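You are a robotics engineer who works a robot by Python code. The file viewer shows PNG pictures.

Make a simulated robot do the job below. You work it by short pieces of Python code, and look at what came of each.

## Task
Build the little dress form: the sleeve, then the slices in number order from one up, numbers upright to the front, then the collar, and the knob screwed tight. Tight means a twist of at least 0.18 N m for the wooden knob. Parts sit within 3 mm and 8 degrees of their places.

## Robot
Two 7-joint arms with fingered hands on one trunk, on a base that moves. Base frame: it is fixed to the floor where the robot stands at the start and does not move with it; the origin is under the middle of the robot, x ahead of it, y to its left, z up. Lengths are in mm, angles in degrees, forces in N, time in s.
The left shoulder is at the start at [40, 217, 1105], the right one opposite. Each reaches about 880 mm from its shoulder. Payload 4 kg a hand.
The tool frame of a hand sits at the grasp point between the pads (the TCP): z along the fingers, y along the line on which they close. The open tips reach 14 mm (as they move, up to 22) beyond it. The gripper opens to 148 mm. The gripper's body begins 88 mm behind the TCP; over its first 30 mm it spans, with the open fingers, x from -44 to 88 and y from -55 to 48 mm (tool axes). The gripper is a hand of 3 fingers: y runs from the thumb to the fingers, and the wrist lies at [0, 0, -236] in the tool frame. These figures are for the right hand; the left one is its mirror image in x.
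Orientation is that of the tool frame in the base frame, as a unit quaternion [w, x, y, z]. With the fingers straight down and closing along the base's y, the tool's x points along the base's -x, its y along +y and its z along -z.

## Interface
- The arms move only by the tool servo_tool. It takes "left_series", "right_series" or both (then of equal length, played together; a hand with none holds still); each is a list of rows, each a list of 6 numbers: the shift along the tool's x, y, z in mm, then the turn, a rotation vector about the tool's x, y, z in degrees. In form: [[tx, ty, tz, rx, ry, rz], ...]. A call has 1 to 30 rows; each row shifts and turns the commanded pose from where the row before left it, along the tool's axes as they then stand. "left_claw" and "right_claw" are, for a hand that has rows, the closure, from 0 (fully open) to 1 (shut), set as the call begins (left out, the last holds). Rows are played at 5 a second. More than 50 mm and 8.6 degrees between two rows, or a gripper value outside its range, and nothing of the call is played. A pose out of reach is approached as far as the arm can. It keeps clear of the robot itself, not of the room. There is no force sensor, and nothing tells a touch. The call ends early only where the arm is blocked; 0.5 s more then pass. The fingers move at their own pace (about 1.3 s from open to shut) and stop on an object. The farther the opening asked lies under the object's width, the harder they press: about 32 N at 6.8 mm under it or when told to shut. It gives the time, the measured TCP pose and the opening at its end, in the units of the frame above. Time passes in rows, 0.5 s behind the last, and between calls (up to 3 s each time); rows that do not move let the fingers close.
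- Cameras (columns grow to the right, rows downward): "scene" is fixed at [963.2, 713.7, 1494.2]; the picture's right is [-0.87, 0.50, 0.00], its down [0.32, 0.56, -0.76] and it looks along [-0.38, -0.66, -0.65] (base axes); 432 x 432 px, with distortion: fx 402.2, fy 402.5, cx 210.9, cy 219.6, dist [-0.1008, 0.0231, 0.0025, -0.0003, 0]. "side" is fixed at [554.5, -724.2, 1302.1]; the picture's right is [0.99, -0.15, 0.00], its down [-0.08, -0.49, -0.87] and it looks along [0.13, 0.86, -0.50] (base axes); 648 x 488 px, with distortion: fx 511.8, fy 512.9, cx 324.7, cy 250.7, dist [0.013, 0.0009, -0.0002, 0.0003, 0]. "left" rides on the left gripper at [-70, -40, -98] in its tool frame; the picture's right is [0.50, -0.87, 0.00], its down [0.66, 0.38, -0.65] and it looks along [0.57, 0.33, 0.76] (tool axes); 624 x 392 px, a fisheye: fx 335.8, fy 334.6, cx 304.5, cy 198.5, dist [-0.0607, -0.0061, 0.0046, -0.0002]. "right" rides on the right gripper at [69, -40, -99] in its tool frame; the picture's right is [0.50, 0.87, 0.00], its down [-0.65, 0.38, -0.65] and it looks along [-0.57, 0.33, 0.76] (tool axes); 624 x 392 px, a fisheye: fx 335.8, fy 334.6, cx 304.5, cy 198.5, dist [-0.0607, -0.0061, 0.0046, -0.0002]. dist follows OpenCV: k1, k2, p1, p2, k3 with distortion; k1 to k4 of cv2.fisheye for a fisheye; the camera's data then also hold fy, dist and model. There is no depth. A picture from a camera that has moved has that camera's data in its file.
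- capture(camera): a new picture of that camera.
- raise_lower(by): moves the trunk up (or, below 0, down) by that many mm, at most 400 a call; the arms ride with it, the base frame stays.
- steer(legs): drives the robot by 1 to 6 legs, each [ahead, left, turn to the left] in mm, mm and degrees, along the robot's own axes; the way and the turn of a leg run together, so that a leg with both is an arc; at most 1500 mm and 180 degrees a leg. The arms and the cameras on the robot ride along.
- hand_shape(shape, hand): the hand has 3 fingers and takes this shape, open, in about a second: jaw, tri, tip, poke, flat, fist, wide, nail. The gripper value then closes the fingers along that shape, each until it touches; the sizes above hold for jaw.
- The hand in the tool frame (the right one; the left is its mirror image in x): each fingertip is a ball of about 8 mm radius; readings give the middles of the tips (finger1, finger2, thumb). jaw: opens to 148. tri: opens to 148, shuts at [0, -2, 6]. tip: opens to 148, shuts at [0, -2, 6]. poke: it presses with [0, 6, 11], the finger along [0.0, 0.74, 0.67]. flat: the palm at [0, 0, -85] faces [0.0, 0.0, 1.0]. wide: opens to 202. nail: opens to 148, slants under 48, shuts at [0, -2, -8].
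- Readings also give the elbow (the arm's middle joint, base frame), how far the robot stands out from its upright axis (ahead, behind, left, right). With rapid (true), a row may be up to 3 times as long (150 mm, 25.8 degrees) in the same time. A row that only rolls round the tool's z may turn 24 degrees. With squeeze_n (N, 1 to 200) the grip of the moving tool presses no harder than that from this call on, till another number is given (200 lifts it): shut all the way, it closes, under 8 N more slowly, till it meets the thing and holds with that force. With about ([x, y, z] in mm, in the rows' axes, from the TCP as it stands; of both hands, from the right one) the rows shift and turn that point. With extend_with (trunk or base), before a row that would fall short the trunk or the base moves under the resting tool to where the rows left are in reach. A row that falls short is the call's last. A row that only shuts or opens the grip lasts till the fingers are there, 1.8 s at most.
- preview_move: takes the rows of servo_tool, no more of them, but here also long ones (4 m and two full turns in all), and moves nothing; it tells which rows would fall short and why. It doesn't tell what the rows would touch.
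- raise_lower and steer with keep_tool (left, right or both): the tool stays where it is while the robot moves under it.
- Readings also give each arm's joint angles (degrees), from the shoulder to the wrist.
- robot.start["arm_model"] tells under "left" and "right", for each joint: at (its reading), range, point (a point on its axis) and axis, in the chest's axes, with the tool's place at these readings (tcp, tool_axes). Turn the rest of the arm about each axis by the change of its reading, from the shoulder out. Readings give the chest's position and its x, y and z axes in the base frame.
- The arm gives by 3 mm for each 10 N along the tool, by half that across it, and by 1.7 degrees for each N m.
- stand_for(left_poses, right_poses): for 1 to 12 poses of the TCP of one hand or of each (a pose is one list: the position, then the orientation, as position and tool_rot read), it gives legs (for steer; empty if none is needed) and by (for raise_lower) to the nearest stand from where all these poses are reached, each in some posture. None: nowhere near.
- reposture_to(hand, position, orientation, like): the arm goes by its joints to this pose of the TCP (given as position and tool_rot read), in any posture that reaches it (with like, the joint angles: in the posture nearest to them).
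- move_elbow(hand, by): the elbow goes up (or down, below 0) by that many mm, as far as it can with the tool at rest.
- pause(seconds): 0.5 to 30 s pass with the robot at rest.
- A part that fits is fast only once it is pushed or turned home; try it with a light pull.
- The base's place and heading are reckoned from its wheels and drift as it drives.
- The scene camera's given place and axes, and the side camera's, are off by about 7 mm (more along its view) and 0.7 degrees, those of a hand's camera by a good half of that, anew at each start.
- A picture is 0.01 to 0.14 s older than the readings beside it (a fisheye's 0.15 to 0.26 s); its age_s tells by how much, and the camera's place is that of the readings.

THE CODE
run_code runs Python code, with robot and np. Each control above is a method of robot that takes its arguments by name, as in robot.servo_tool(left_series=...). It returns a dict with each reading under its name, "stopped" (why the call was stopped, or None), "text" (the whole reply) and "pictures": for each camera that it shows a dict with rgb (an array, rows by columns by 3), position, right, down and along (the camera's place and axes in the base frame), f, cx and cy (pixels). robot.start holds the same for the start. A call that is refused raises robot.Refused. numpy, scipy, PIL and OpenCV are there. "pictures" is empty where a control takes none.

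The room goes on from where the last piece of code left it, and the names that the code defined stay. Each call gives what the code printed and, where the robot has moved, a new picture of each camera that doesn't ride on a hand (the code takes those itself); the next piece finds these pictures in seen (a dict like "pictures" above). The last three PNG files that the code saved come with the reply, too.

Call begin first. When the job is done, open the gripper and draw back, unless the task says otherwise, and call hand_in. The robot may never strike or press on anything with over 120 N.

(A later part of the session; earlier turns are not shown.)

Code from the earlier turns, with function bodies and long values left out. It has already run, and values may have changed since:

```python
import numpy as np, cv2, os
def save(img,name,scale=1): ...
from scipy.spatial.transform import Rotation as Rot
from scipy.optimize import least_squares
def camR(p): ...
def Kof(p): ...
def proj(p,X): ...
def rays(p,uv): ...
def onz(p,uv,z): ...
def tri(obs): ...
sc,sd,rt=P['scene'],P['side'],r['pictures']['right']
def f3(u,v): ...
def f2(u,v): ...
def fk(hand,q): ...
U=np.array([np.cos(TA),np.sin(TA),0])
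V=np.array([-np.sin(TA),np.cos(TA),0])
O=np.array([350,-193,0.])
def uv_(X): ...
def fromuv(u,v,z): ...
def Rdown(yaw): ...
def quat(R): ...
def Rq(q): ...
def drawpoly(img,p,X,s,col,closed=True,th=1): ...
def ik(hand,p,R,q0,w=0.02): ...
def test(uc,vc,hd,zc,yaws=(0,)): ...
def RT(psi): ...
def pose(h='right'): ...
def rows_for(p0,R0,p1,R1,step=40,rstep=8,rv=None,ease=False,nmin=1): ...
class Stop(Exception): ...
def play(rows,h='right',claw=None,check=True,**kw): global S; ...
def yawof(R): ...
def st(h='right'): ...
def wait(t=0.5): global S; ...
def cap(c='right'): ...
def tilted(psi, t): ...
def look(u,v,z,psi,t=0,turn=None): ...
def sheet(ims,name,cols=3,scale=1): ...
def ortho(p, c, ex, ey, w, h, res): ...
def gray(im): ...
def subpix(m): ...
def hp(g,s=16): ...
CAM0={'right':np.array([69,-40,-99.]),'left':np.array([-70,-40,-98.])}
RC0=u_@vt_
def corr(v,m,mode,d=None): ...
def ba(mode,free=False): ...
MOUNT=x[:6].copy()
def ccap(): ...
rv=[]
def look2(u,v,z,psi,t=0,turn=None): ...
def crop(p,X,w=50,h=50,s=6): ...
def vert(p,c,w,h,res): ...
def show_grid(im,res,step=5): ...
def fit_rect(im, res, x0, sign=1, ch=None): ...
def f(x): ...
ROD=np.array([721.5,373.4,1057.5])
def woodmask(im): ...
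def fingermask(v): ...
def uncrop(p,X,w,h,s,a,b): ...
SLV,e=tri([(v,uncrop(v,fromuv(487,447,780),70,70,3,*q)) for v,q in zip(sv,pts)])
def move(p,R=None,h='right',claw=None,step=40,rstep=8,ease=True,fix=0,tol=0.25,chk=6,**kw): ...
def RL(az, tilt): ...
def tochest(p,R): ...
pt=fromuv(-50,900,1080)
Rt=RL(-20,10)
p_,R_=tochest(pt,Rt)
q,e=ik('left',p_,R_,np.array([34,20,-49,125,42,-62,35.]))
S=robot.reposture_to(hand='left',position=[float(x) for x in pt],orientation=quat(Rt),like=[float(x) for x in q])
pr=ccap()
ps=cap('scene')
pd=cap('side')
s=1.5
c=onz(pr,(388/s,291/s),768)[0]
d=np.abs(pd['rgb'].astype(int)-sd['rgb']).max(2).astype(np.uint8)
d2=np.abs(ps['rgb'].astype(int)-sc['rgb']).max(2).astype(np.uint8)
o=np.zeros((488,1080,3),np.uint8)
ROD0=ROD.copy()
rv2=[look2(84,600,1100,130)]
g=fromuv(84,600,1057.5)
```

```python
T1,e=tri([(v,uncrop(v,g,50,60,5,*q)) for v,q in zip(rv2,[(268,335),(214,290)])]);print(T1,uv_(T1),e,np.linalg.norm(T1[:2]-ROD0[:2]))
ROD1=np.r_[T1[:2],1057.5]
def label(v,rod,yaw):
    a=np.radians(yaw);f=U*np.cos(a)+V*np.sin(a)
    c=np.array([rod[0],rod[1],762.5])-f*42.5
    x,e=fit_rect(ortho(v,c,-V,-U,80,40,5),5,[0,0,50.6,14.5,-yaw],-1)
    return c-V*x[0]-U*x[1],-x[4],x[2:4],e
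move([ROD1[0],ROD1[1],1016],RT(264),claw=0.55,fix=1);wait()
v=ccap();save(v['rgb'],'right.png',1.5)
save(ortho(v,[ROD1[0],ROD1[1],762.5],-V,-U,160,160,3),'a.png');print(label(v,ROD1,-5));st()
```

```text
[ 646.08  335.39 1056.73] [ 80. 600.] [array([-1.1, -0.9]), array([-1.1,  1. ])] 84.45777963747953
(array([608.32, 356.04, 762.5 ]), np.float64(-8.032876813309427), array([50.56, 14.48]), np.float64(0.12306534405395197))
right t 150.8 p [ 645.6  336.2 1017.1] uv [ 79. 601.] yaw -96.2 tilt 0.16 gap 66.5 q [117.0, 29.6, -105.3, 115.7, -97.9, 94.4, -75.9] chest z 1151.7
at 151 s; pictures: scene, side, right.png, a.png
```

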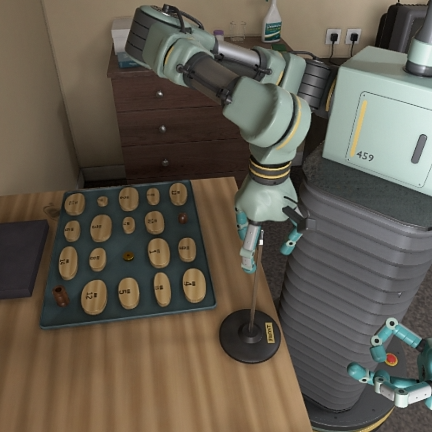

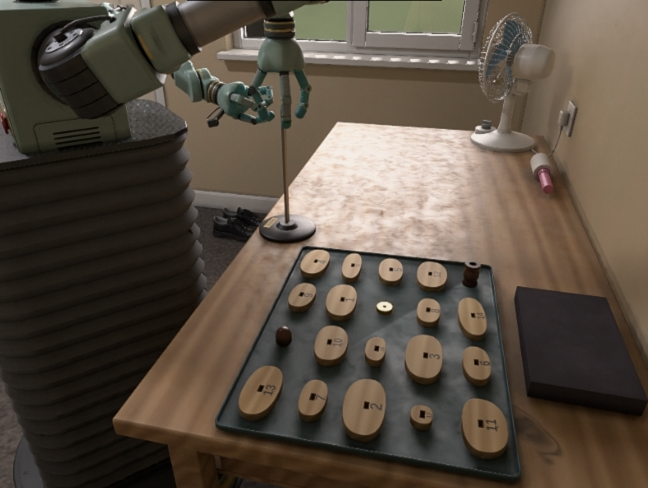

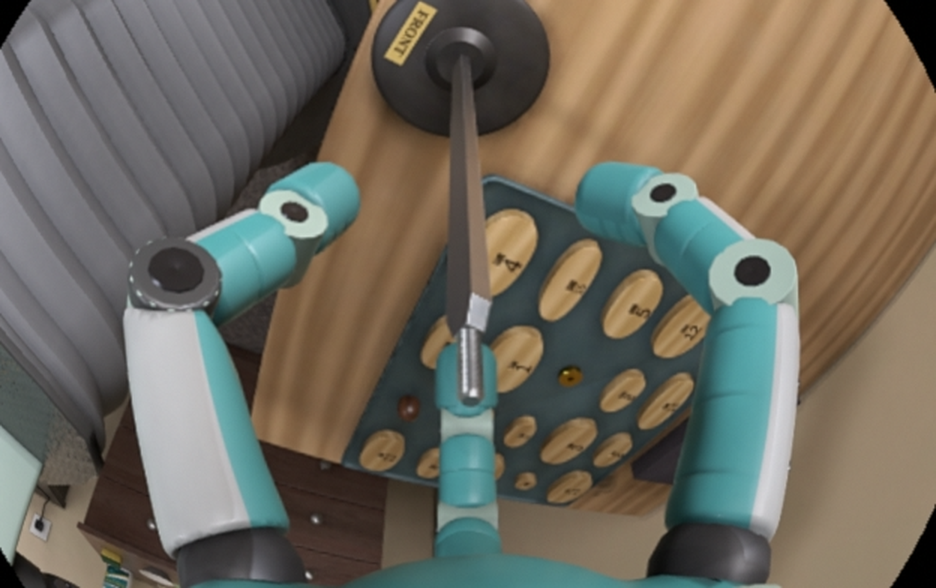

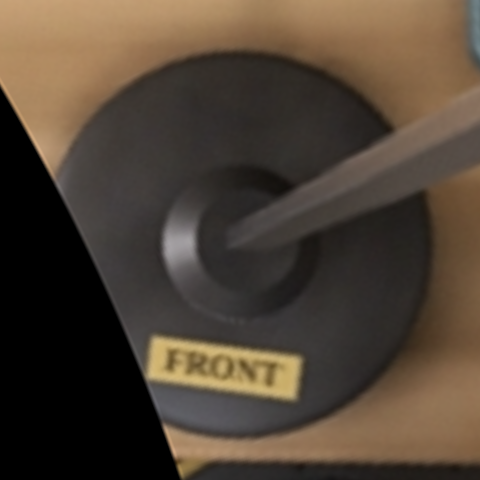

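```python
play([[0]*6]*3,claw=0.88,squeeze_n=10);print(S['right_fingertips'])
play([[0]*6]*4,claw=1.0,squeeze_n=10);print(S['right_fingertips'],S['right_finger_gap']);st()
play([[0]*6]*3,claw=1.0,squeeze_n=30);print(S['right_fingertips'],S['right_finger_gap']);st()
a0=cap('side')['rgb'];v0=ccap()
play([[0,0,-1.5,0,0,0]]*5);wait();st();print(S['right_fingertips'])
a1=cap('side')['rgb'];v1=ccap()
sheet([cv2.resize(a[200:250,250:330],None,fx=6,fy=6,interpolation=cv2.INTER_CUBIC) for a in(a0,a1)],'a.png',2)
sheet([v0['rgb'],v1['rgb']],'b.png',2)
```

```text
[[14.7, 8.7, 5.3], [-14.3, 9.0, 6.4], [0.3, -16.7, 6.2]]
[[10.1, 5.2, 6.4], [-11.6, 7.6, 6.6], [0.0, -9.7, 4.6]] 6.2
right t 155.2 p [ 646.   336.1 1016.9] uv [ 79. 601.] yaw -96.2 tilt 0.16 gap 6.2 q [117.0, 29.6, -105.3, 115.7, -98.0, 94.3, -75.9] chest z 1151.7
[[5.8, 0.9, 3.5], [0.9, 9.7, 1.8], [-0.3, -7.3, 4.1]] 5.0
right t 156.4 p [ 645.7  337.7 1015.7] uv [ 79. 602.] yaw -96.2 tilt 0.32 gap 5.0 q [116.9, 29.6, -105.3, 115.7, -98.0, 94.2, -75.8] chest z 1152.4
right t 158.6 p [ 646.9  338.4 1024.5] uv [ 79. 604.] yaw -96.0 tilt 0.32 gap 0.0 q [117.8, 29.6, -104.9, 115.2, -97.4, 95.0, -76.7] chest z 1152.4
[[7.6, -1.9, 4.3], [4.3, 5.7, 2.4], [-0.1, -4.1, 4.5]]
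at 159 s; pictures: scene, side, a.png, b.png
```

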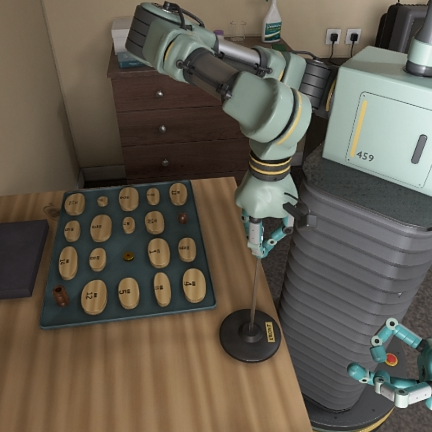

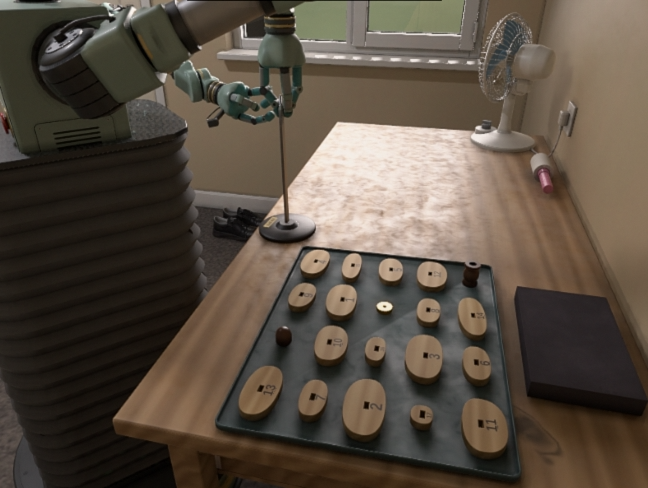

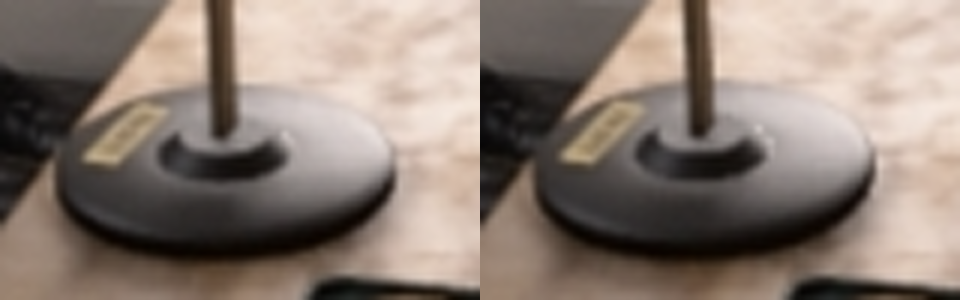

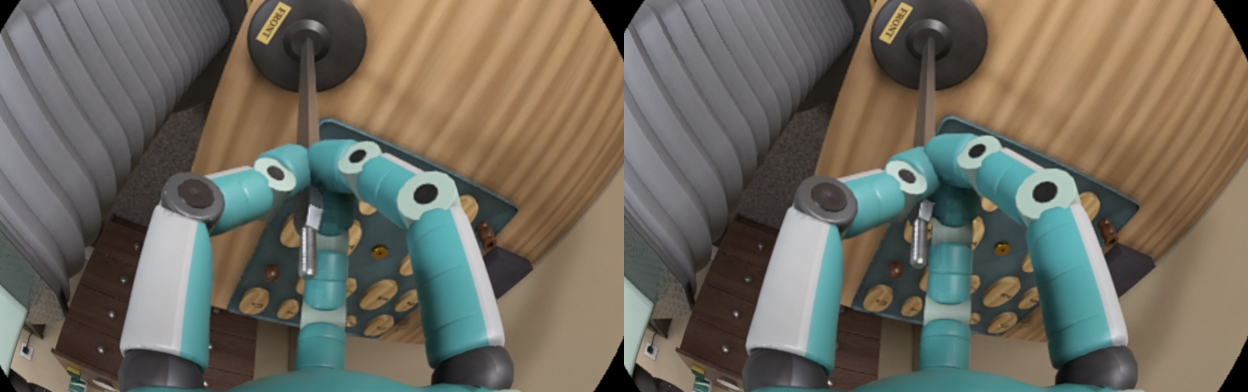

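```python
for c in (0.97,0.94,0.9,0.85,0.78,0.6):
    play([[0]*6]*2,claw=c,squeeze_n=10)
print(S['right_fingertips']);wait(1.0)
v=ccap();print(label(v,ROD1,-8));st()
save(v['rgb'],'right.png',1.5)
```

```text
[[32.4, 19.5, 6.7], [-32.0, 19.4, 7.0], [0.2, -37.7, 6.1]]
(array([612.3 , 358.01, 762.5 ]), np.float64(-11.76906816365821), array([50.44,  9.37]), np.float64(0.1389657834118765))
right t 166.7 p [ 648.2  336.2 1025.2] uv [ 81. 602.] yaw -96.0 tilt 0.16 gap 57.8 q [117.8, 29.7, -105.0, 115.2, -97.3, 95.1, -76.8] chest z 1152.7
at 167 s; pictures: scene, side, right.png
```

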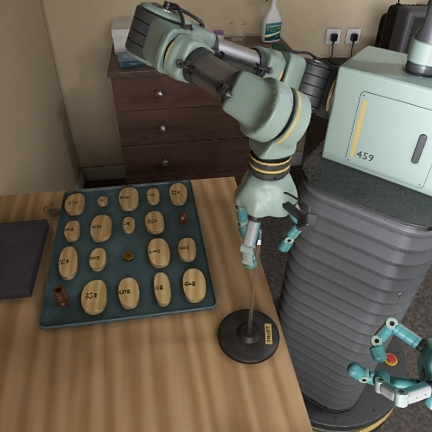

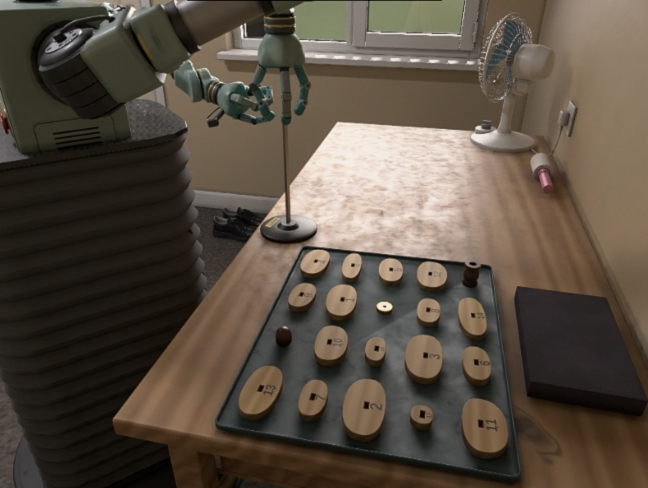

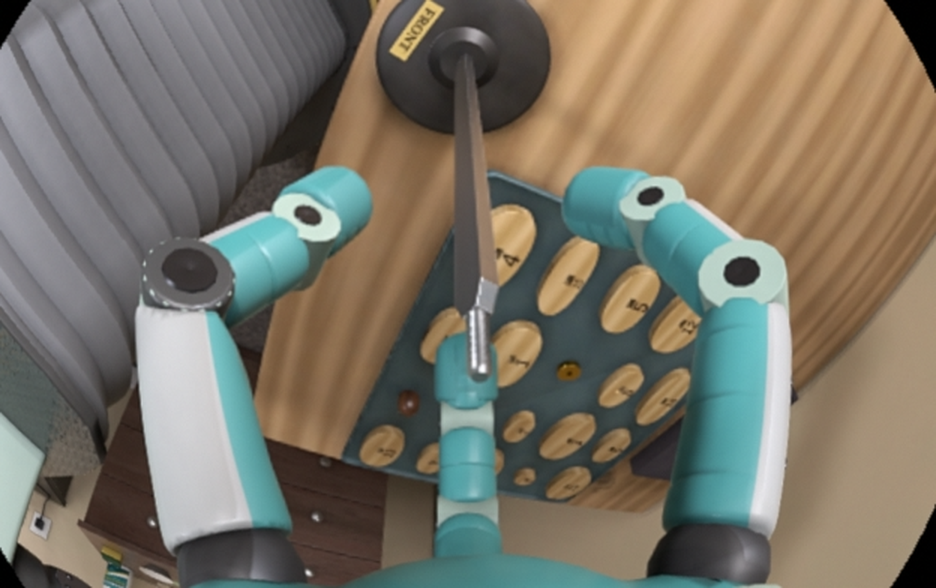

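```python
def label(v,rod,yaw=-8):
    a=np.radians(yaw);f=U*np.cos(a)+V*np.sin(a)
    c=np.array([rod[0],rod[1],762.5])-f*42.5
    im=ortho(v,c,-V,-U,90,60,5);g=im.astype(float)
    m=((g[...,0]+g[...,1])/2-g[...,2]>45)&(g[...,1]>0.8*g[...,0])
    m=cv2.morphologyEx(m.astype(np.uint8),cv2.MORPH_CLOSE,np.ones((15,15),np.uint8))
    cs=cv2.findContours(m,cv2.RETR_EXTERNAL,cv2.CHAIN_APPROX_NONE)[0]
    cs=sorted(cs,key=lambda k:abs(cv2.contourArea(k)/25-730));(cx,cy),(w,h),an=cv2.minAreaRect(cs[0])
    if w<h:w,h,an=h,w,an-90
    an=(an+90)%180-90
    x,e=fit_rect(im,5,[(cx-224.5)/5,(cy-149.5)/5,50.6,14.5,an],-1)
    return c-V*x[0]-U*x[1],-x[4],x[2:4],e
def frame(yaw):
    a=np.radians(yaw);return U*np.cos(a)+V*np.sin(a),V*np.cos(a)-U*np.sin(a)
for w in (rv[2],rv[3],rv[5],rv[6]):
    c,y,wh,e=label(w,ROD0);f1,f2_=frame(-8.3);print((ROD0-c)@f1,(ROD0-c)@f2_,y,wh)
c,y,wh,e=label(v,ROD1);f1,f2_=frame(y);ROD2=c+f1*42.0;ROD2[2]=1057.5;print(ROD2,uv_(ROD2),y,wh)
move([ROD2[0],ROD2[1],1012],RT(270+y),claw=0.75,fix=1)
play([[0]*6]*3,claw=0.88,squeeze_n=10)
play([[0]*6]*4,claw=1.0,squeeze_n=10);print(S['right_fingertips'],S['right_finger_gap']);st()
a0=cap('side')['rgb'];v0=ccap()
play([[0,0,-1.5,0,0,0]]*5);wait();st();print(S['right_fingertips'])
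a1=cap('side')['rgb'];v1=ccap()
sheet([cv2.resize(a[200:250,250:330],None,fx=6,fy=6,interpolation=cv2.INTER_CUBIC) for a in(a0,a1)],'a.png',2)
sheet([v0['rgb'],v1['rgb']],'b.png',2)
```

```text
41.180112544801375 0.34205153812313327 -7.916262133633982 [50.87 14.64]
42.562366966255766 0.35696905093599335 -8.203169555448149 [50.67 14.41]
41.99016787156225 0.5882959414706211 -8.166118238474466 [50.43 14.57]
41.503975104614845 38.796507199112405 1.2251262721243514 [-3.43 14.85]
[ 649.47  333.46 1057.5 ] [ 84. 600.] -11.661969726999159 [50.56 14.47]
[[10.1, 6.9, 5.7], [-10.3, 4.9, 5.9], [0.0, -8.0, 6.6]] 4.3
right t 171.8 p [ 648.4  331.8 1012.1] uv [ 83. 598.] yaw -101.6 tilt 0.00 gap 4.3 q [116.4, 30.2, -105.6, 116.0, -98.7, 94.3, -70.6] chest z 1152.7
right t 173.9 p [ 647.5  334.3 1018.3] uv [ 81. 600.] yaw -101.6 tilt 0.11 gap 3.1 q [117.1, 30.0, -105.1, 115.7, -98.1, 94.9, -70.9] chest z 1152.5
[[8.0, 6.9, 6.7], [-6.0, 2.0, 4.3], [0.0, -8.0, 6.6]]
at 174 s; pictures: scene, side, a.png, b.png
```

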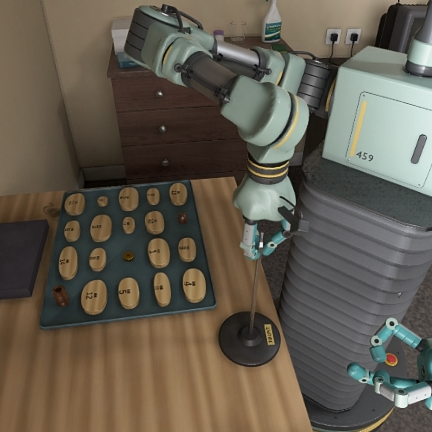

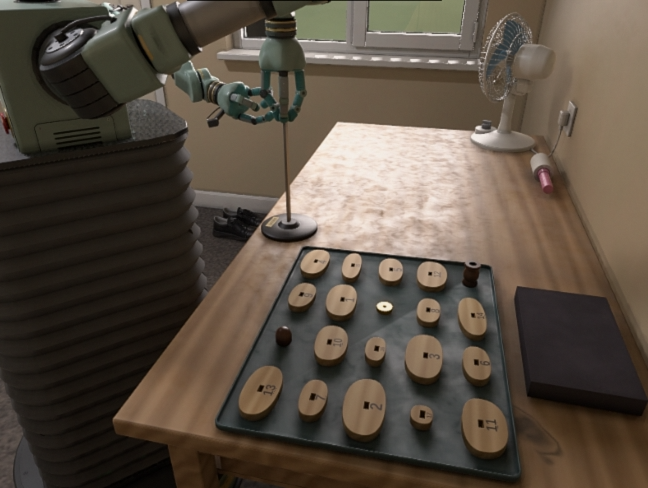

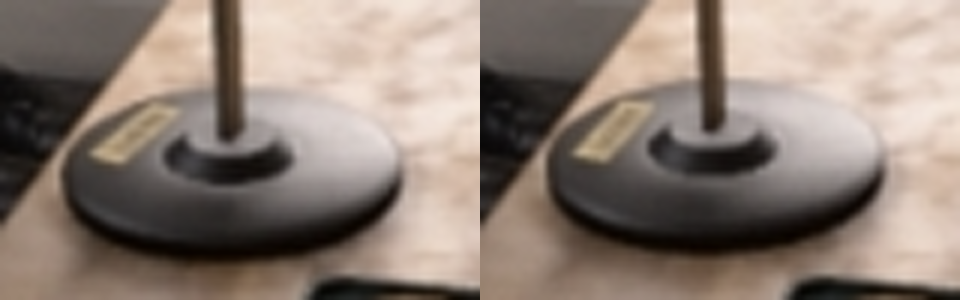

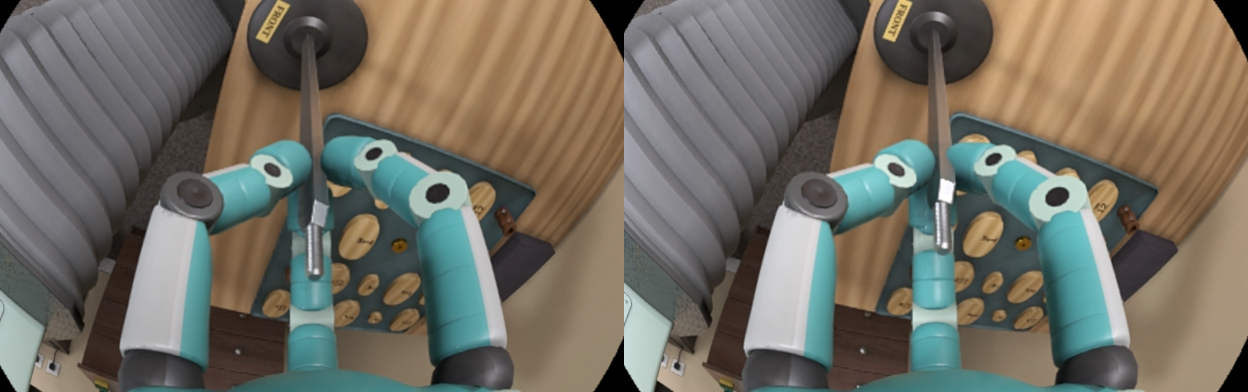

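```python
play([[0,0,1.5,0,0,0]]*5);print(S['right_fingertips'])
for c in (0.95,0.9,0.85,0.78,0.6):
    play([[0]*6]*2,claw=c,squeeze_n=10)
wait(1.0);v=ccap()
def standpose(v,guess,yaw=-8):
    c,y,wh,e=label(v,guess,yaw);f1,f2_=frame(y);r=c+f1*41.9+f2_*0.4;r[2]=1057.5
    print('stand',r,'uv',np.round([(r-O)@U,(r-O)@V],1),'yaw %.1f'%y,'label',wh,round(e,2));return r,y
ROD2,y=standpose(v,ROD2,0)
save(v['rgb'],'right.png',1.2)
p0,R0=pose();move([p0[0],p0[1],1110],R0,claw=0.3)
```

```text
[[7.7, 6.9, 4.9], [-6.0, 2.0, 4.3], [0.1, -9.0, 5.0]]
stand [ 650.95  341.6  1057.5 ] uv [ 82. 608.] yaw -4.9 label [50.45 14.46] 0.09
at 183 s; pictures: scene, side, right.png
```

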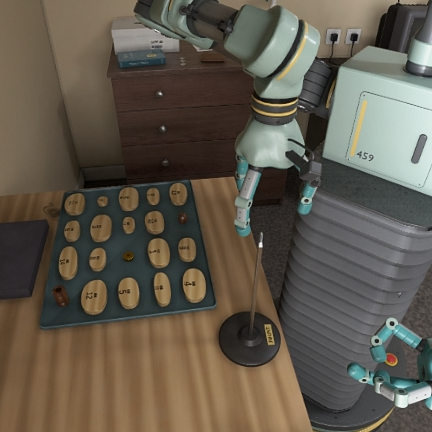

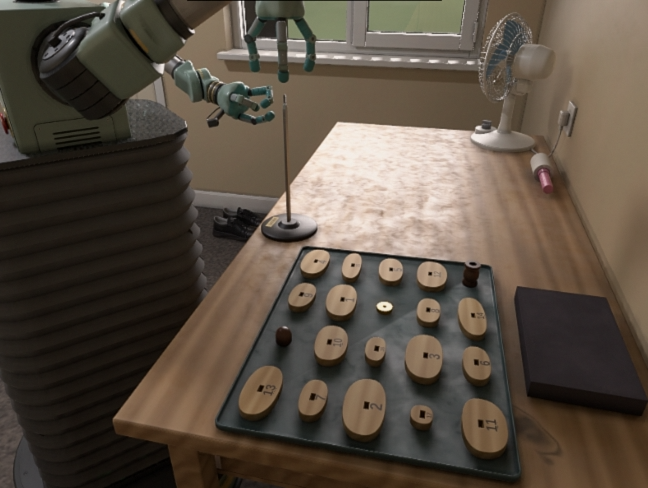

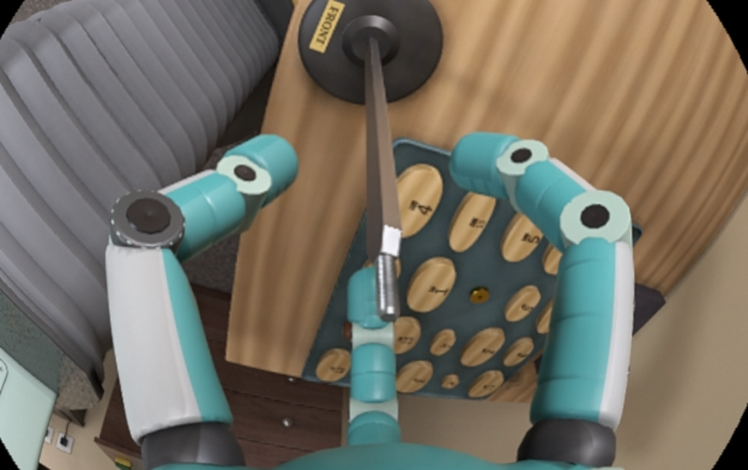

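```python
TIPL=np.array([0,2.8,6.])
def lmove(tip,R,**kw): move(np.array(tip)-R@TIPL,R,h='left',**kw)
def ltip(): p,R=pose('left');return p+R@TIPL
move(fromuv(190,560,1110),RT(180));move(fromuv(190,560,1000),RT(180),claw=0)
R=RL(-5,45);tgt=np.r_[ROD2[:2],786]-U*32-V*4
p0,R0=pose('left');mid=np.r_[ROD2[:2],860]-U*70
rows=rows_for(p0,R0,mid-R@TIPL,R)+rows_for(mid-R@TIPL,R,tgt-R@TIPL,R)
print(robot.preview_move(left_series=rows)['text'])
lmove(mid,R);st('left');lmove(tgt,R,step=15,fix=1);st('left');wait()
v=ccap();save(v['rgb'],'right.png',1.5);save(cap('left')['rgb'],'left.png',1.2)
```

```text
every row is in reach
left fingertips at the last pose, as now bent (base frame): [[594.0, 345.0, 817.0], [609.0, 375.0, 817.0], [619.0, 352.0, 783.0]]
left t 190.2 p [581.2 370.6 861.9] uv [  6. 609.] yaw -94.8 tilt 45.17 gap 0.2 q [46.6, 23.8, -74.4, 140.9, 57.2, -104.6, 79.5] chest z 1151.9
left t 192.9 p [614.7 352.8 787.9] uv [ 44. 605.] yaw -95.0 tilt 44.95 gap 0.2 q [40.1, 21.6, -77.3, 126.4, 42.8, -88.0, 66.9] chest z 1151.9
at 193 s; pictures: scene, side, right.png, left.png
```

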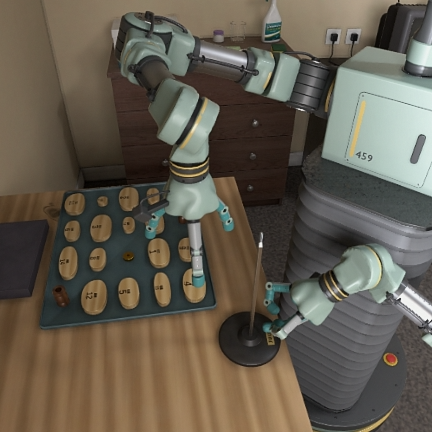

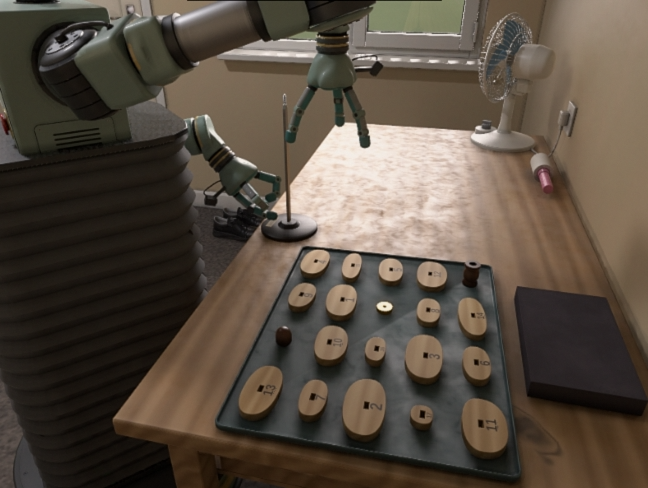

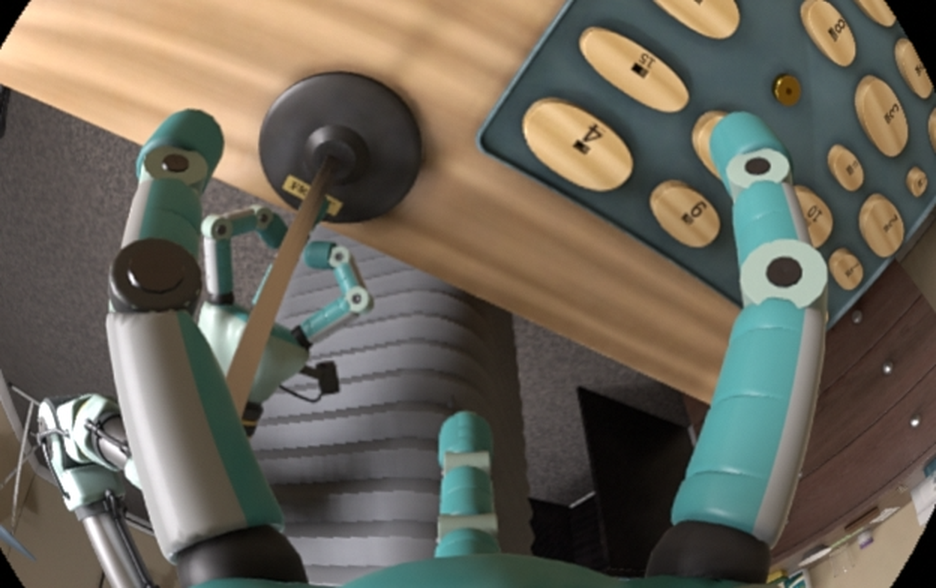

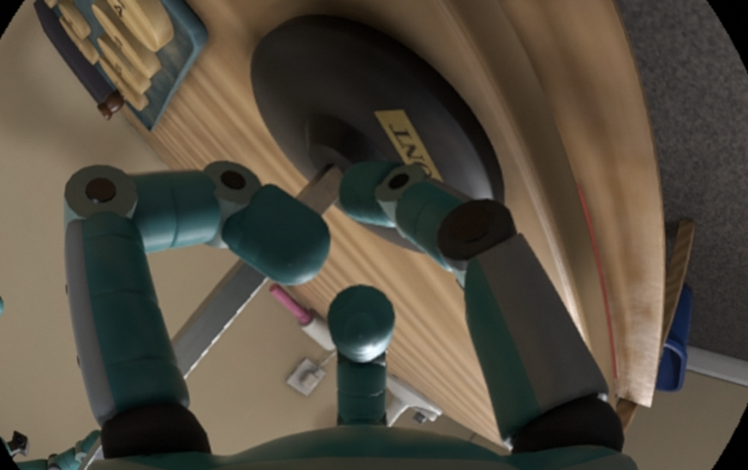

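```python
R=RL(-5,45);c0=np.r_[ROD2[:2],786]-U*12-V*2
lmove(c0,R,step=4)
d=fromuv(115,627,0)-np.r_[ROD2[:2],0]
lmove(c0+d*0.55,R,step=2);wait();st('left');print(S['left_fingertips'])
v=ccap();save(ortho(v,[ROD2[0],ROD2[1],765],-V,-U,200,200,3),'a.png');save(cap('left')['rgb'],'left.png',1)
```

```text
left t 198.7 p [650.9 349.6 787.9] uv [ 79. 615.] yaw -95.4 tilt 44.84 gap 0.2 q [43.2, 19.1, -76.3, 119.4, 45.1, -83.2, 62.8] chest z 1150.8
[[-16.9, 10.5, -32.7], [15.6, 10.6, -32.2], [0.3, -1.3, 5.9]]
at 199 s; pictures: scene, side, a.png, left.png
```

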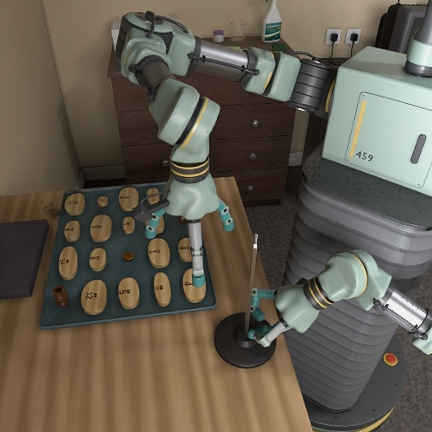

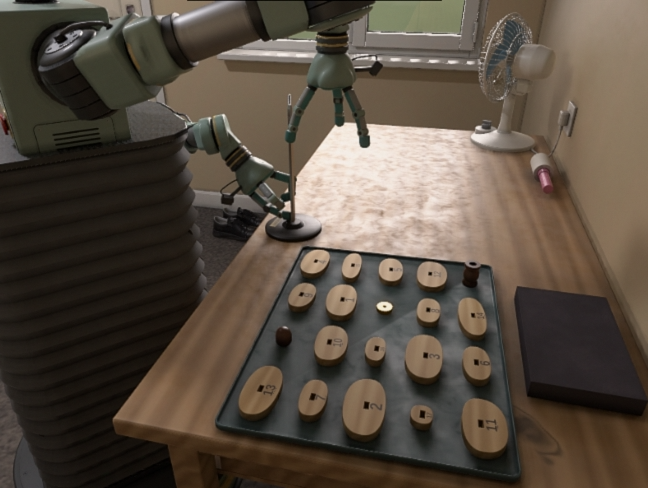

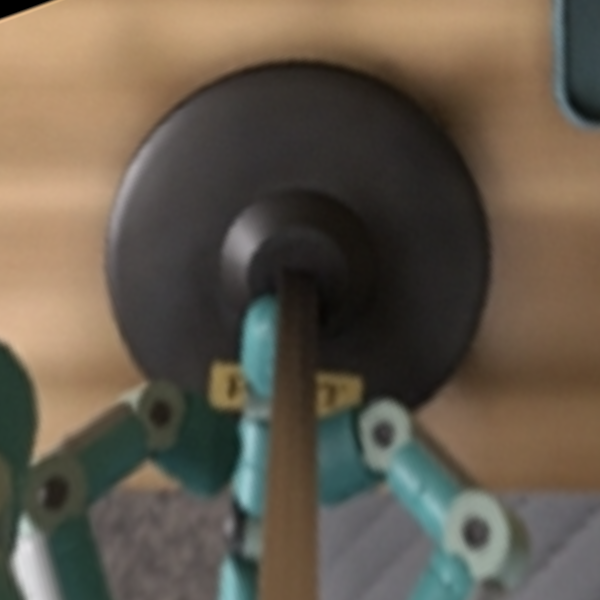

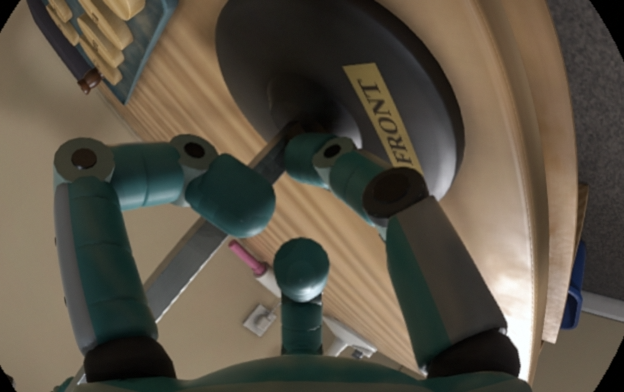

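```python
R=RL(-5,45);f1,f2_=frame(-5);c=fromuv(96,608,786)
lmove(c-f1*22+f2_*4,R,step=5);lmove(c-f1*22,R,step=5);lmove(c-f1*12,R,step=4);lmove(c-f1*2.5,R,step=2)
c=c+f1*8
lmove(c-f1*26,R,step=5);lmove(c-f1*26-f2_*20,R,step=6);wait()
v=ccap();im1=ortho(v,fromuv(100,620,765),-V,-U,200,200,2.5)
lmove(c-f1*1-f2_*19,R,step=4);wait()
v=ccap();im2=ortho(v,fromuv(100,620,765),-V,-U,200,200,2.5)
lmove(c-f1*1-f2_*0,R,step=2);wait();print(S['left_fingertips'])
v=ccap();im3=ortho(v,fromuv(100,620,765),-V,-U,200,200,2.5)
sheet([im1,im2,im3],'a.png',3)
```

```text
[[-16.9, 10.5, -32.7], [16.8, 10.5, -32.4], [0.9, 0.0, 5.6]]
at 215 s; pictures: scene, side, a.png
```

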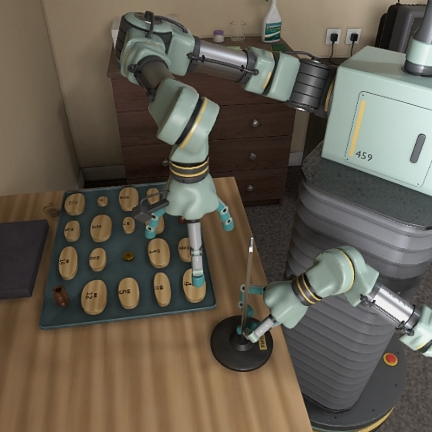

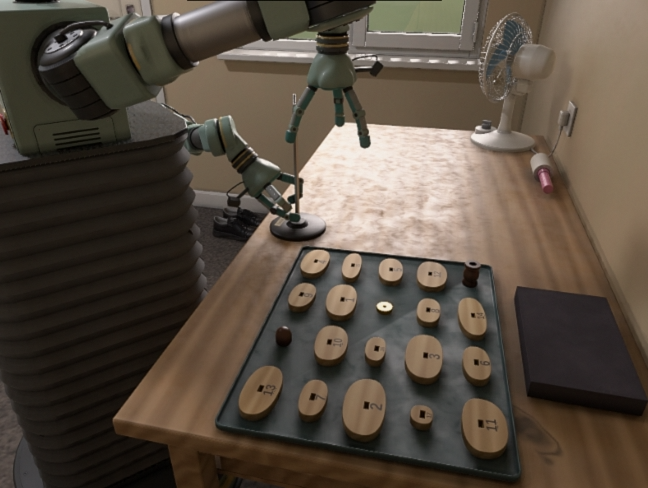

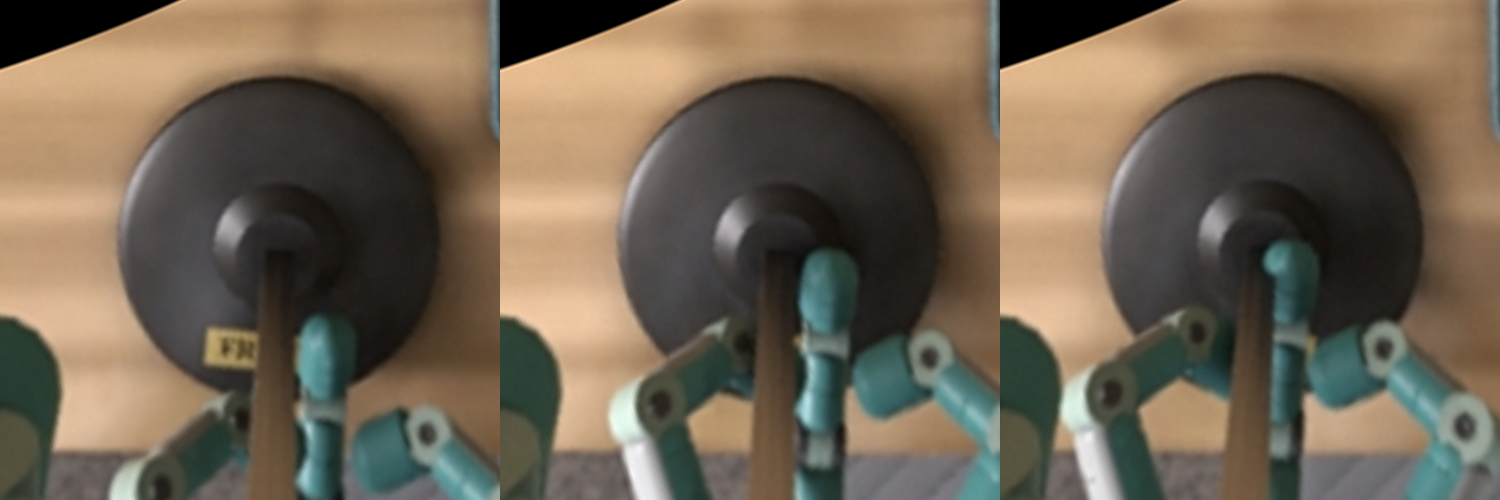

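```python
lmove(c+f1*1+f2_*19,R,step=2);wait();print(S['left_fingertips'])
v=ccap();im1=ortho(v,fromuv(100,620,765),-V,-U,200,200,2.5)
lmove(c+f1*1+f2_*6,R,step=3);lmove(c-f1*40+f2_*6+[0,0,10],R,step=8);lmove(fromuv(30,720,900),RL(-20,20));st('left')
move(fromuv(190,560,1110),RT(180));move(fromuv(106,632,1110),RT(240));move(fromuv(106,632,1025),RT(240));wait()
v=ccap();ROD2,RYAW=standpose(v,fromuv(106,632,0),-5);print(np.linalg.norm((ROD2-ROD0)[:2]),np.linalg.norm((ROD2-ROD1)[:2]))
sheet([im1,ortho(v,fromuv(100,620,765),-V,-U,200,200,2.5)],'a.png',2)
```

```text
[[-16.9, 10.5, -32.7], [16.8, 10.5, -32.4], [0.9, 0.0, 5.6]]
left t 220.3 p [673.4 346.1 787.2] uv [101. 620.] yaw -94.9 tilt 45.08 gap 0.2 q [44.7, 16.9, -76.4, 115.2, 44.7, -81.6, 62.2] chest z 1151.8
Traceback (most recent call last):
  File "code31", line 4, in <module>
    lmove(c+f1*1+f2_*6,R,step=3);lmove(c-f1*40+f2_*6+[0,0,10],R,step=8);lmove(fromuv(30,720,900),RL(-20,20));st('left')
    ~~~~~^^^^^^^^^^^^^^^^^^^^^^^
  File "code28", line 3, in lmove
    def lmove(tip,R,**kw): move(np.array(tip)-R@TIPL,R,h='left',**kw)
                           ~~~~^^^^^^^^^^^^^^^^^^^^^^^^^^^^^^^^^^^^^^
  File "code19", line 15, in move
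    st(h);raise Stop('fell short %.1f mm %.1f deg: %s'%(np.linalg.norm(p0-p),ea,S['text'][:200]))
          ^^^^^^^^^^^^^^^^^^^^^^^^^^^^^^^^^^^^^^^^^^^^^^^^^^^^^^^^^^^^^^^^^^^^^^^^^^^^^^^^^^^^^^^
Stop: fell short 7.1 mm 0.6 deg: t: 220.3
left_position: [673.4, 346.1, 787.2]
left_tool_rot: [0.324, 0.785, 0.487, 0.205]
left_finger_gap: 0.2
left_shape: poke
left_fingertips: [[-16.9, 10.5, -32.7], [16.8, 10.5, -32.4], [0.9, 0.0,
at 220 s; pictures: scene, side
```

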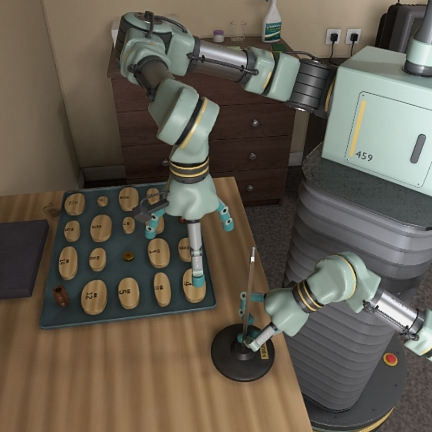

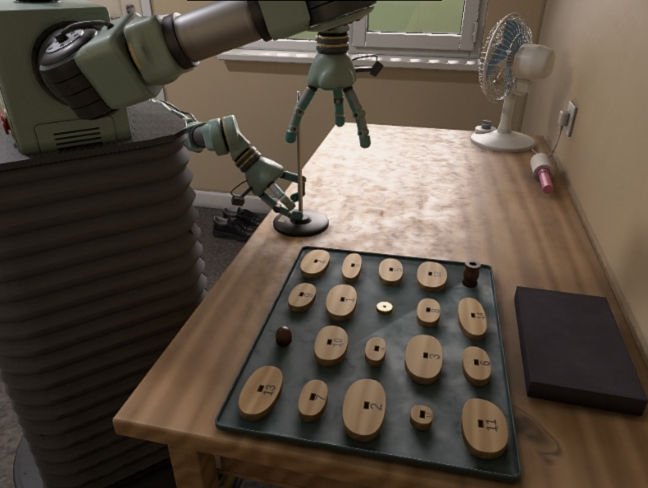

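```python
CMD={h:pose(h) for h in('left','right')}
def play(rows,h='right',claw=None,check=True,**kw):
    global S
    for i in range(0,len(rows),30):
        a={h+'_series':rows[i:i+30]};a.update(kw)
        if claw is not None:a[h+'_claw']=float(claw)
        S=robot.servo_tool(**a)
        p,R=CMD[h]
        for r_ in rows[i:i+30]:
            p=p+R@np.array(r_[:3],float);R=R@Rot.from_rotvec(np.radians(r_[3:])).as_matrix()
        CMD[h]=(p,R)
        extra=[k for k in S if k not in robot.start]
        if extra:print('extra',{k:S[k] for k in extra})
        if S['stopped']:
            print('STOPPED',S['stopped'],S[h+'_position'],S[h+'_joint angles'])
            if check: raise Stop(S['stopped'])
            return
def err(h='right'):
    p,R=pose(h);d=p-CMD[h][0];return np.array([d@U,d@V,d[2]]),np.degrees(Rot.from_matrix(R@CMD[h][1].T).as_rotvec())
def sync(h='right'): CMD[h]=pose(h)
def move(p,R=None,h='right',claw=None,step=40,rstep=8,ease=True,chk=6,**kw):
    p=np.array(p,float);p0,R0=CMD[h]
    if R is None:R=R0
    rv=Rot.from_matrix(R@R0.T).as_rotvec();a=np.linalg.norm(rv)
    if h=='right' and a>0.3 and abs(rv[2])/a>0.8:
        q7=S['right_joint angles'][6];sh=np.array([348,81.])
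        az=lambda x:np.degrees(np.arctan2(x[1]-sh[1],x[0]-sh[0]))
        base=q7+0.75*(az(p)-az(p0));alt=rv/a*(a-2*np.pi)
        if abs(base-np.degrees(alt[2]))<abs(base-np.degrees(rv[2])):rv=alt
    play(rows_for(p0,R0,p,R,step,rstep,rv,ease),h,claw,**kw)
    e,ea=err(h)
    if chk and (np.linalg.norm(e)>chk or np.linalg.norm(ea)>4):
        st(h);raise Stop('off target %s %s'%(e,ea))
def st(h='right'):
    p,R=pose(h);e,ea=err(h);print(h,'t',S['t'],'uvz',uv_(p),p[2],'yaw %.1f'%yawof(R),'err',np.round(e,1),np.round(ea,1),'gap',S[h+'_finger_gap'],'q',np.round(S[h+'_joint angles']).astype(int),'cz',S['chest position'][2])
lmove(c+f1*1+f2_*6,R,step=3);lmove(c-f1*40+f2_*6+[0,0,10],R,step=8);st('left');lmove(fromuv(30,720,900),RL(-20,20));st('left')
move(fromuv(190,560,1110),RT(180));st();move(fromuv(106,632,1110),RT(240));st();move(fromuv(106,632,1025),RT(240));wait();st()
v=ccap();ROD2,RYAW=standpose(v,fromuv(106,632,0),-5);print(np.linalg.norm((ROD2-ROD0)[:2]),np.linalg.norm((ROD2-ROD1)[:2]))
sheet([im1,ortho(v,fromuv(100,620,765),-V,-U,200,200,2.5)],'a.png',2)
```

```text
extra {"left joints allow a turn about the tool's z of": [320.0, -90.0]}
extra {"left joints allow a turn about the tool's z of": [320.0, -100.0]}
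left t 224.0 uvz [ 58. 618.] 797.1 yaw -94.7 err [-0.1  0.4 -1.2] [-0.2  0.2  0.1] gap 0.2 q [ 43  21 -76 124  46 -86  65] cz 1151.8
extra {"left joints allow a turn about the tool's z of": [330.0, -170.0]}
left t 225.8 uvz [ 23. 724.] 899.6 yaw -110.0 err [-1.2  1.7  0.2] [ 0.   0.1 -0.1] gap 0.2 q [ 52  50 -77 123  53 -23  20] cz 1151.9
extra {"right joints allow a turn about the tool's z of": [200.0, -140.0]}
right t 227.5 uvz [189. 560.] 1111.7 yaw -179.9 err [-0.8 -0.3  1.7] [-0.2  0.   0.1] gap 147.2 q [ 128   39 -110  100  -97  111  -24] cz 1151.9
extra {"right joints allow a turn about the tool's z of": [240.0, -100.0]}
right t 230.1 uvz [105. 632.] 1111.5 yaw -120.4 err [-1.   0.4  1.5] [-0.5  0.2 -0.4] gap 147.2 q [ 125   25 -104   98  -93  107  -70] cz 1151.4
extra {"right joints allow a turn about the tool's z of": [270.0, -110.0]}
right t 232.3 uvz [106. 632.] 1026.0 yaw -120.4 err [-0.3 -0.   1. ] [-0.5  0.2 -0.4] gap 147.2 q [ 116   27 -106  105  -98   98  -61] cz 1151.4
stand [ 681.04  360.35 1057.5 ] uv [103.  636.5] yaw -5.4 label [50.93 14.54] 0.1
42.507091383140214 42.96176373394196
at 232 s; pictures: scene, side, a.png
```

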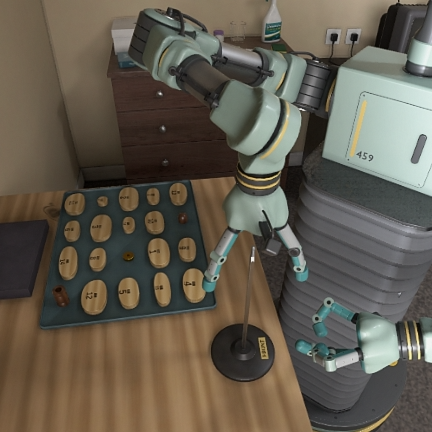

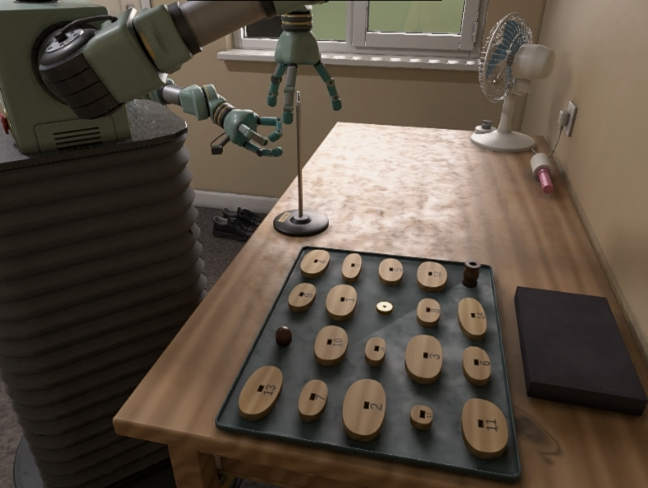

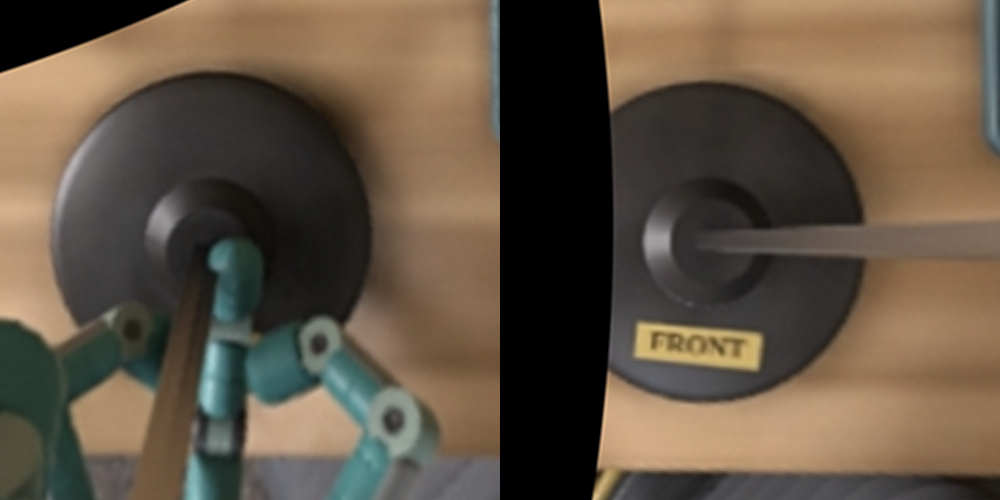

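```python
ELOG={'left':[],'right':[]}
def play(rows,h='right',claw=None,check=True,**kw):
    global S
    for i in range(0,len(rows),30):
        a={h+'_series':rows[i:i+30]};a.update(kw)
        if claw is not None:a[h+'_claw']=float(claw)
        S=robot.servo_tool(**a)
        p,R=CMD[h]
        for r_ in rows[i:i+30]:
            p=p+R@np.array(r_[:3],float);R=R@Rot.from_rotvec(np.radians(r_[3:])).as_matrix()
        CMD[h]=(p,R)
        if S['stopped']:
            print('STOPPED',S['stopped'],S[h+'_position'],S[h+'_joint angles'])
            if check: raise Stop(S['stopped'])
            return
def logerr(h='right'):
    p,R=pose(h);ELOG[h].append(np.r_[p-CMD[h][0],Rot.from_matrix(R@CMD[h][1].T).as_rotvec()])
def recal(h='right',show=True):
    if not ELOG[h]:return
    E=np.array(ELOG[h]);m=E.mean(0);CMD[h]=(CMD[h][0]+m[:3],Rot.from_rotvec(m[3:]).as_matrix()@CMD[h][1]);ELOG[h]=[]
    if show:print('recal',h,len(E),m[:3],np.degrees(m[3:]),'sd',E[:,:3].std(0),np.degrees(E[:,3:].std(0)))
def claw_for(gap): return 1-gap/148.
ROD=ROD2.copy()
logerr();move(fromuv(106,632,1110),RT(240));logerr();move(fromuv(300,500,1080),RT(240));logerr();move(np.r_[SLV[:2],900],RT(240));logerr();recal()
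move(np.r_[SLV[:2],835],RT(240),claw=claw_for(70));wait();st()
v=ccap();save(v['rgb'],'right.png',1.2)
def circ(v,c,r,res=8,sign=1,half=None):
    # fit a circle of radius ~r (dark inside if sign=1) on the horizontal plane through c
    from scipy.ndimage import map_coordinates as mc
    w=2*r+14;g=cv2.GaussianBlur(gray(ortho(v,c,V,U,w,w,res)),(0,0),res*.2);N=g.shape[0];x=np.array([0,0,r])
    for it in range(4):
        E=[]
        for a in np.linspace(0,2*np.pi,48,endpoint=False):
            n=np.array([np.cos(a),np.sin(a)]);d=np.linspace(-1,1,41)*(3 if it<2 else 1.2);P_=x[:2]+n*(x[2]+d[:,None])
            gr=np.gradient(mc(g,[P_[:,1]*res+(N-1)/2,P_[:,0]*res+(N-1)/2],order=1))*sign;k=np.argmax(gr);lo,hi=max(0,k-5),min(41,k+6);wt=np.maximum(gr[lo:hi],0)**2
            if wt.sum()>0:E.append((P_[lo:hi]*wt[:,None]).sum(0)/wt.sum())
        E=np.array(E);s=least_squares(lambda x:np.linalg.norm(E-x[:2],axis=1)-x[2],x,loss='cauchy',f_scale=.15);x=s.x
    return np.array(c)+V*x[0]+U*x[1],x[2],np.median(abs(s.fun))
print(circ(v,SLV,7),SLV)
```

```text
recal right 4 [-1.48  1.13  1.18] [-0.44  0.21 -0.38] sd [0.75 1.01 0.11] [0.08 0.03 0.  ]
right t 242.4 uvz [488. 455.] 835.5 yaw -119.9 err [ 0.9 -0.2  0.5] [0.2 0.2 0.1] gap 69.9 q [  91   42 -118   40  -94   87 -136] cz 1152.3
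(array([970.37,  49.19, 798.83]), np.float64(7.046713490680272), np.float64(0.05792533785110976)) [970.78  49.41 798.83]
at 242 s; pictures: scene, side, right.png
```

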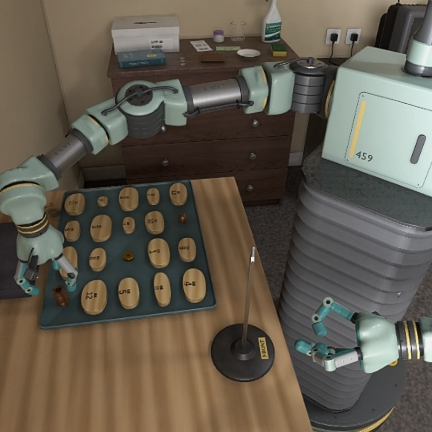

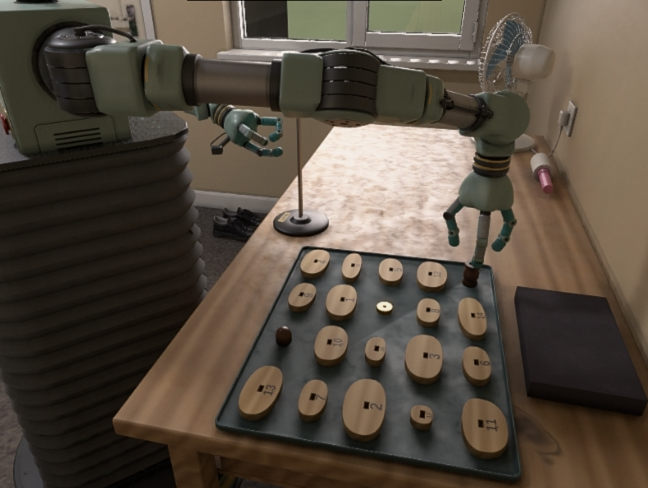

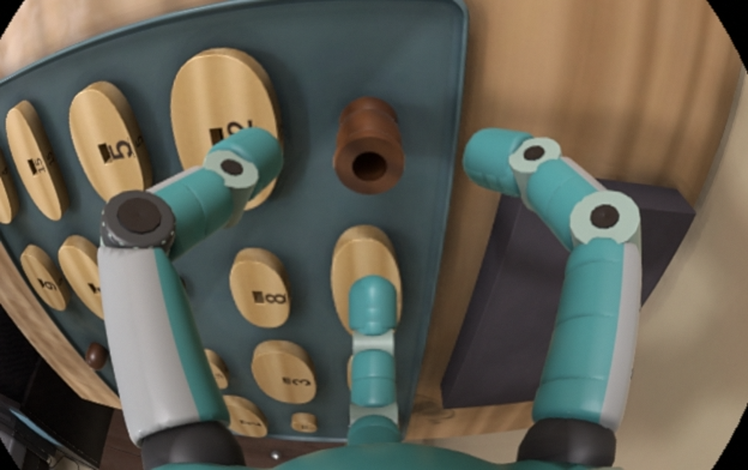

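```python
def grip(n=8,h='right',rows=6):
    play([[0]*6]*rows,h,claw=1.0,squeeze_n=n)
    for i in range(5):
        g=S[h+'_finger_gap'];play([[0]*6]*2,h,claw=1.0,squeeze_n=n)
        if abs(g-S[h+'_finger_gap'])<0.3:break
    print('grip',S[h+'_finger_gap'],S[h+'_fingertips'])
move([970.5,49.3,794.5],RT(240),claw=claw_for(44),step=12);st()
grip(7)
v0=ccap();c0_=circ(v0,SLV,7);print(c0_)
move([970.5,49.3,830],RT(240),step=8);wait();st();print(S['right_fingertips'])
v1=ccap();sheet([v0['rgb'][60:330,160:460],v1['rgb'][60:330,160:460]],'a.png',2,2)
def tool_of(v):
    Rt=(Rot.from_rotvec(np.radians(MOUNT[3:])).as_matrix().T@camR(v)).T@RC0
    return v['position']-Rt@(CAM0['right']+MOUNT[:3]),Rt
def intool(v,X):
    p,Rt=tool_of(v);return Rt.T@(np.array(X)-p)
def fromtool(v,x):
    p,Rt=tool_of(v);return p+Rt@np.array(x)
x0=intool(v0,c0_[0]);c1_=circ(v1,fromtool(v1,x0),7);print(x0,intool(v1,c1_[0]),c1_[1:])
```

```text
right t 244.2 uvz [487. 454.] 794.4 yaw -119.9 err [ 0.4 -0.5 -0.1] [0.2 0.2 0.1] gap 44.8 q [  85   40 -116   36  -92   84 -137] cz 1152.3
grip 25.1 [[17.1, 10.9, 6.1], [-17.3, 10.1, 6.2], [0.2, -19.1, 6.3]]
(array([971.42,  46.32, 798.83]), np.float64(7.20488343026906), np.float64(0.05950914050652223))
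right t 249.8 uvz [487. 453.] 830.4 yaw -119.9 err [-0.  -1.1  0.4] [0.2 0.2 0.1] gap 24.6 q [  90   42 -117   40  -94   87 -136] cz 1152.3
[[17.1, 10.9, 6.1], [-17.3, 10.1, 6.2], [0.2, -19.1, 6.3]]
[-0.2   1.55 -4.04] [-0.2   1.53 -4.04] (np.float64(7.2034537730958075), np.float64(0.06165165432921249))
at 250 s; pictures: scene, side, a.png
```

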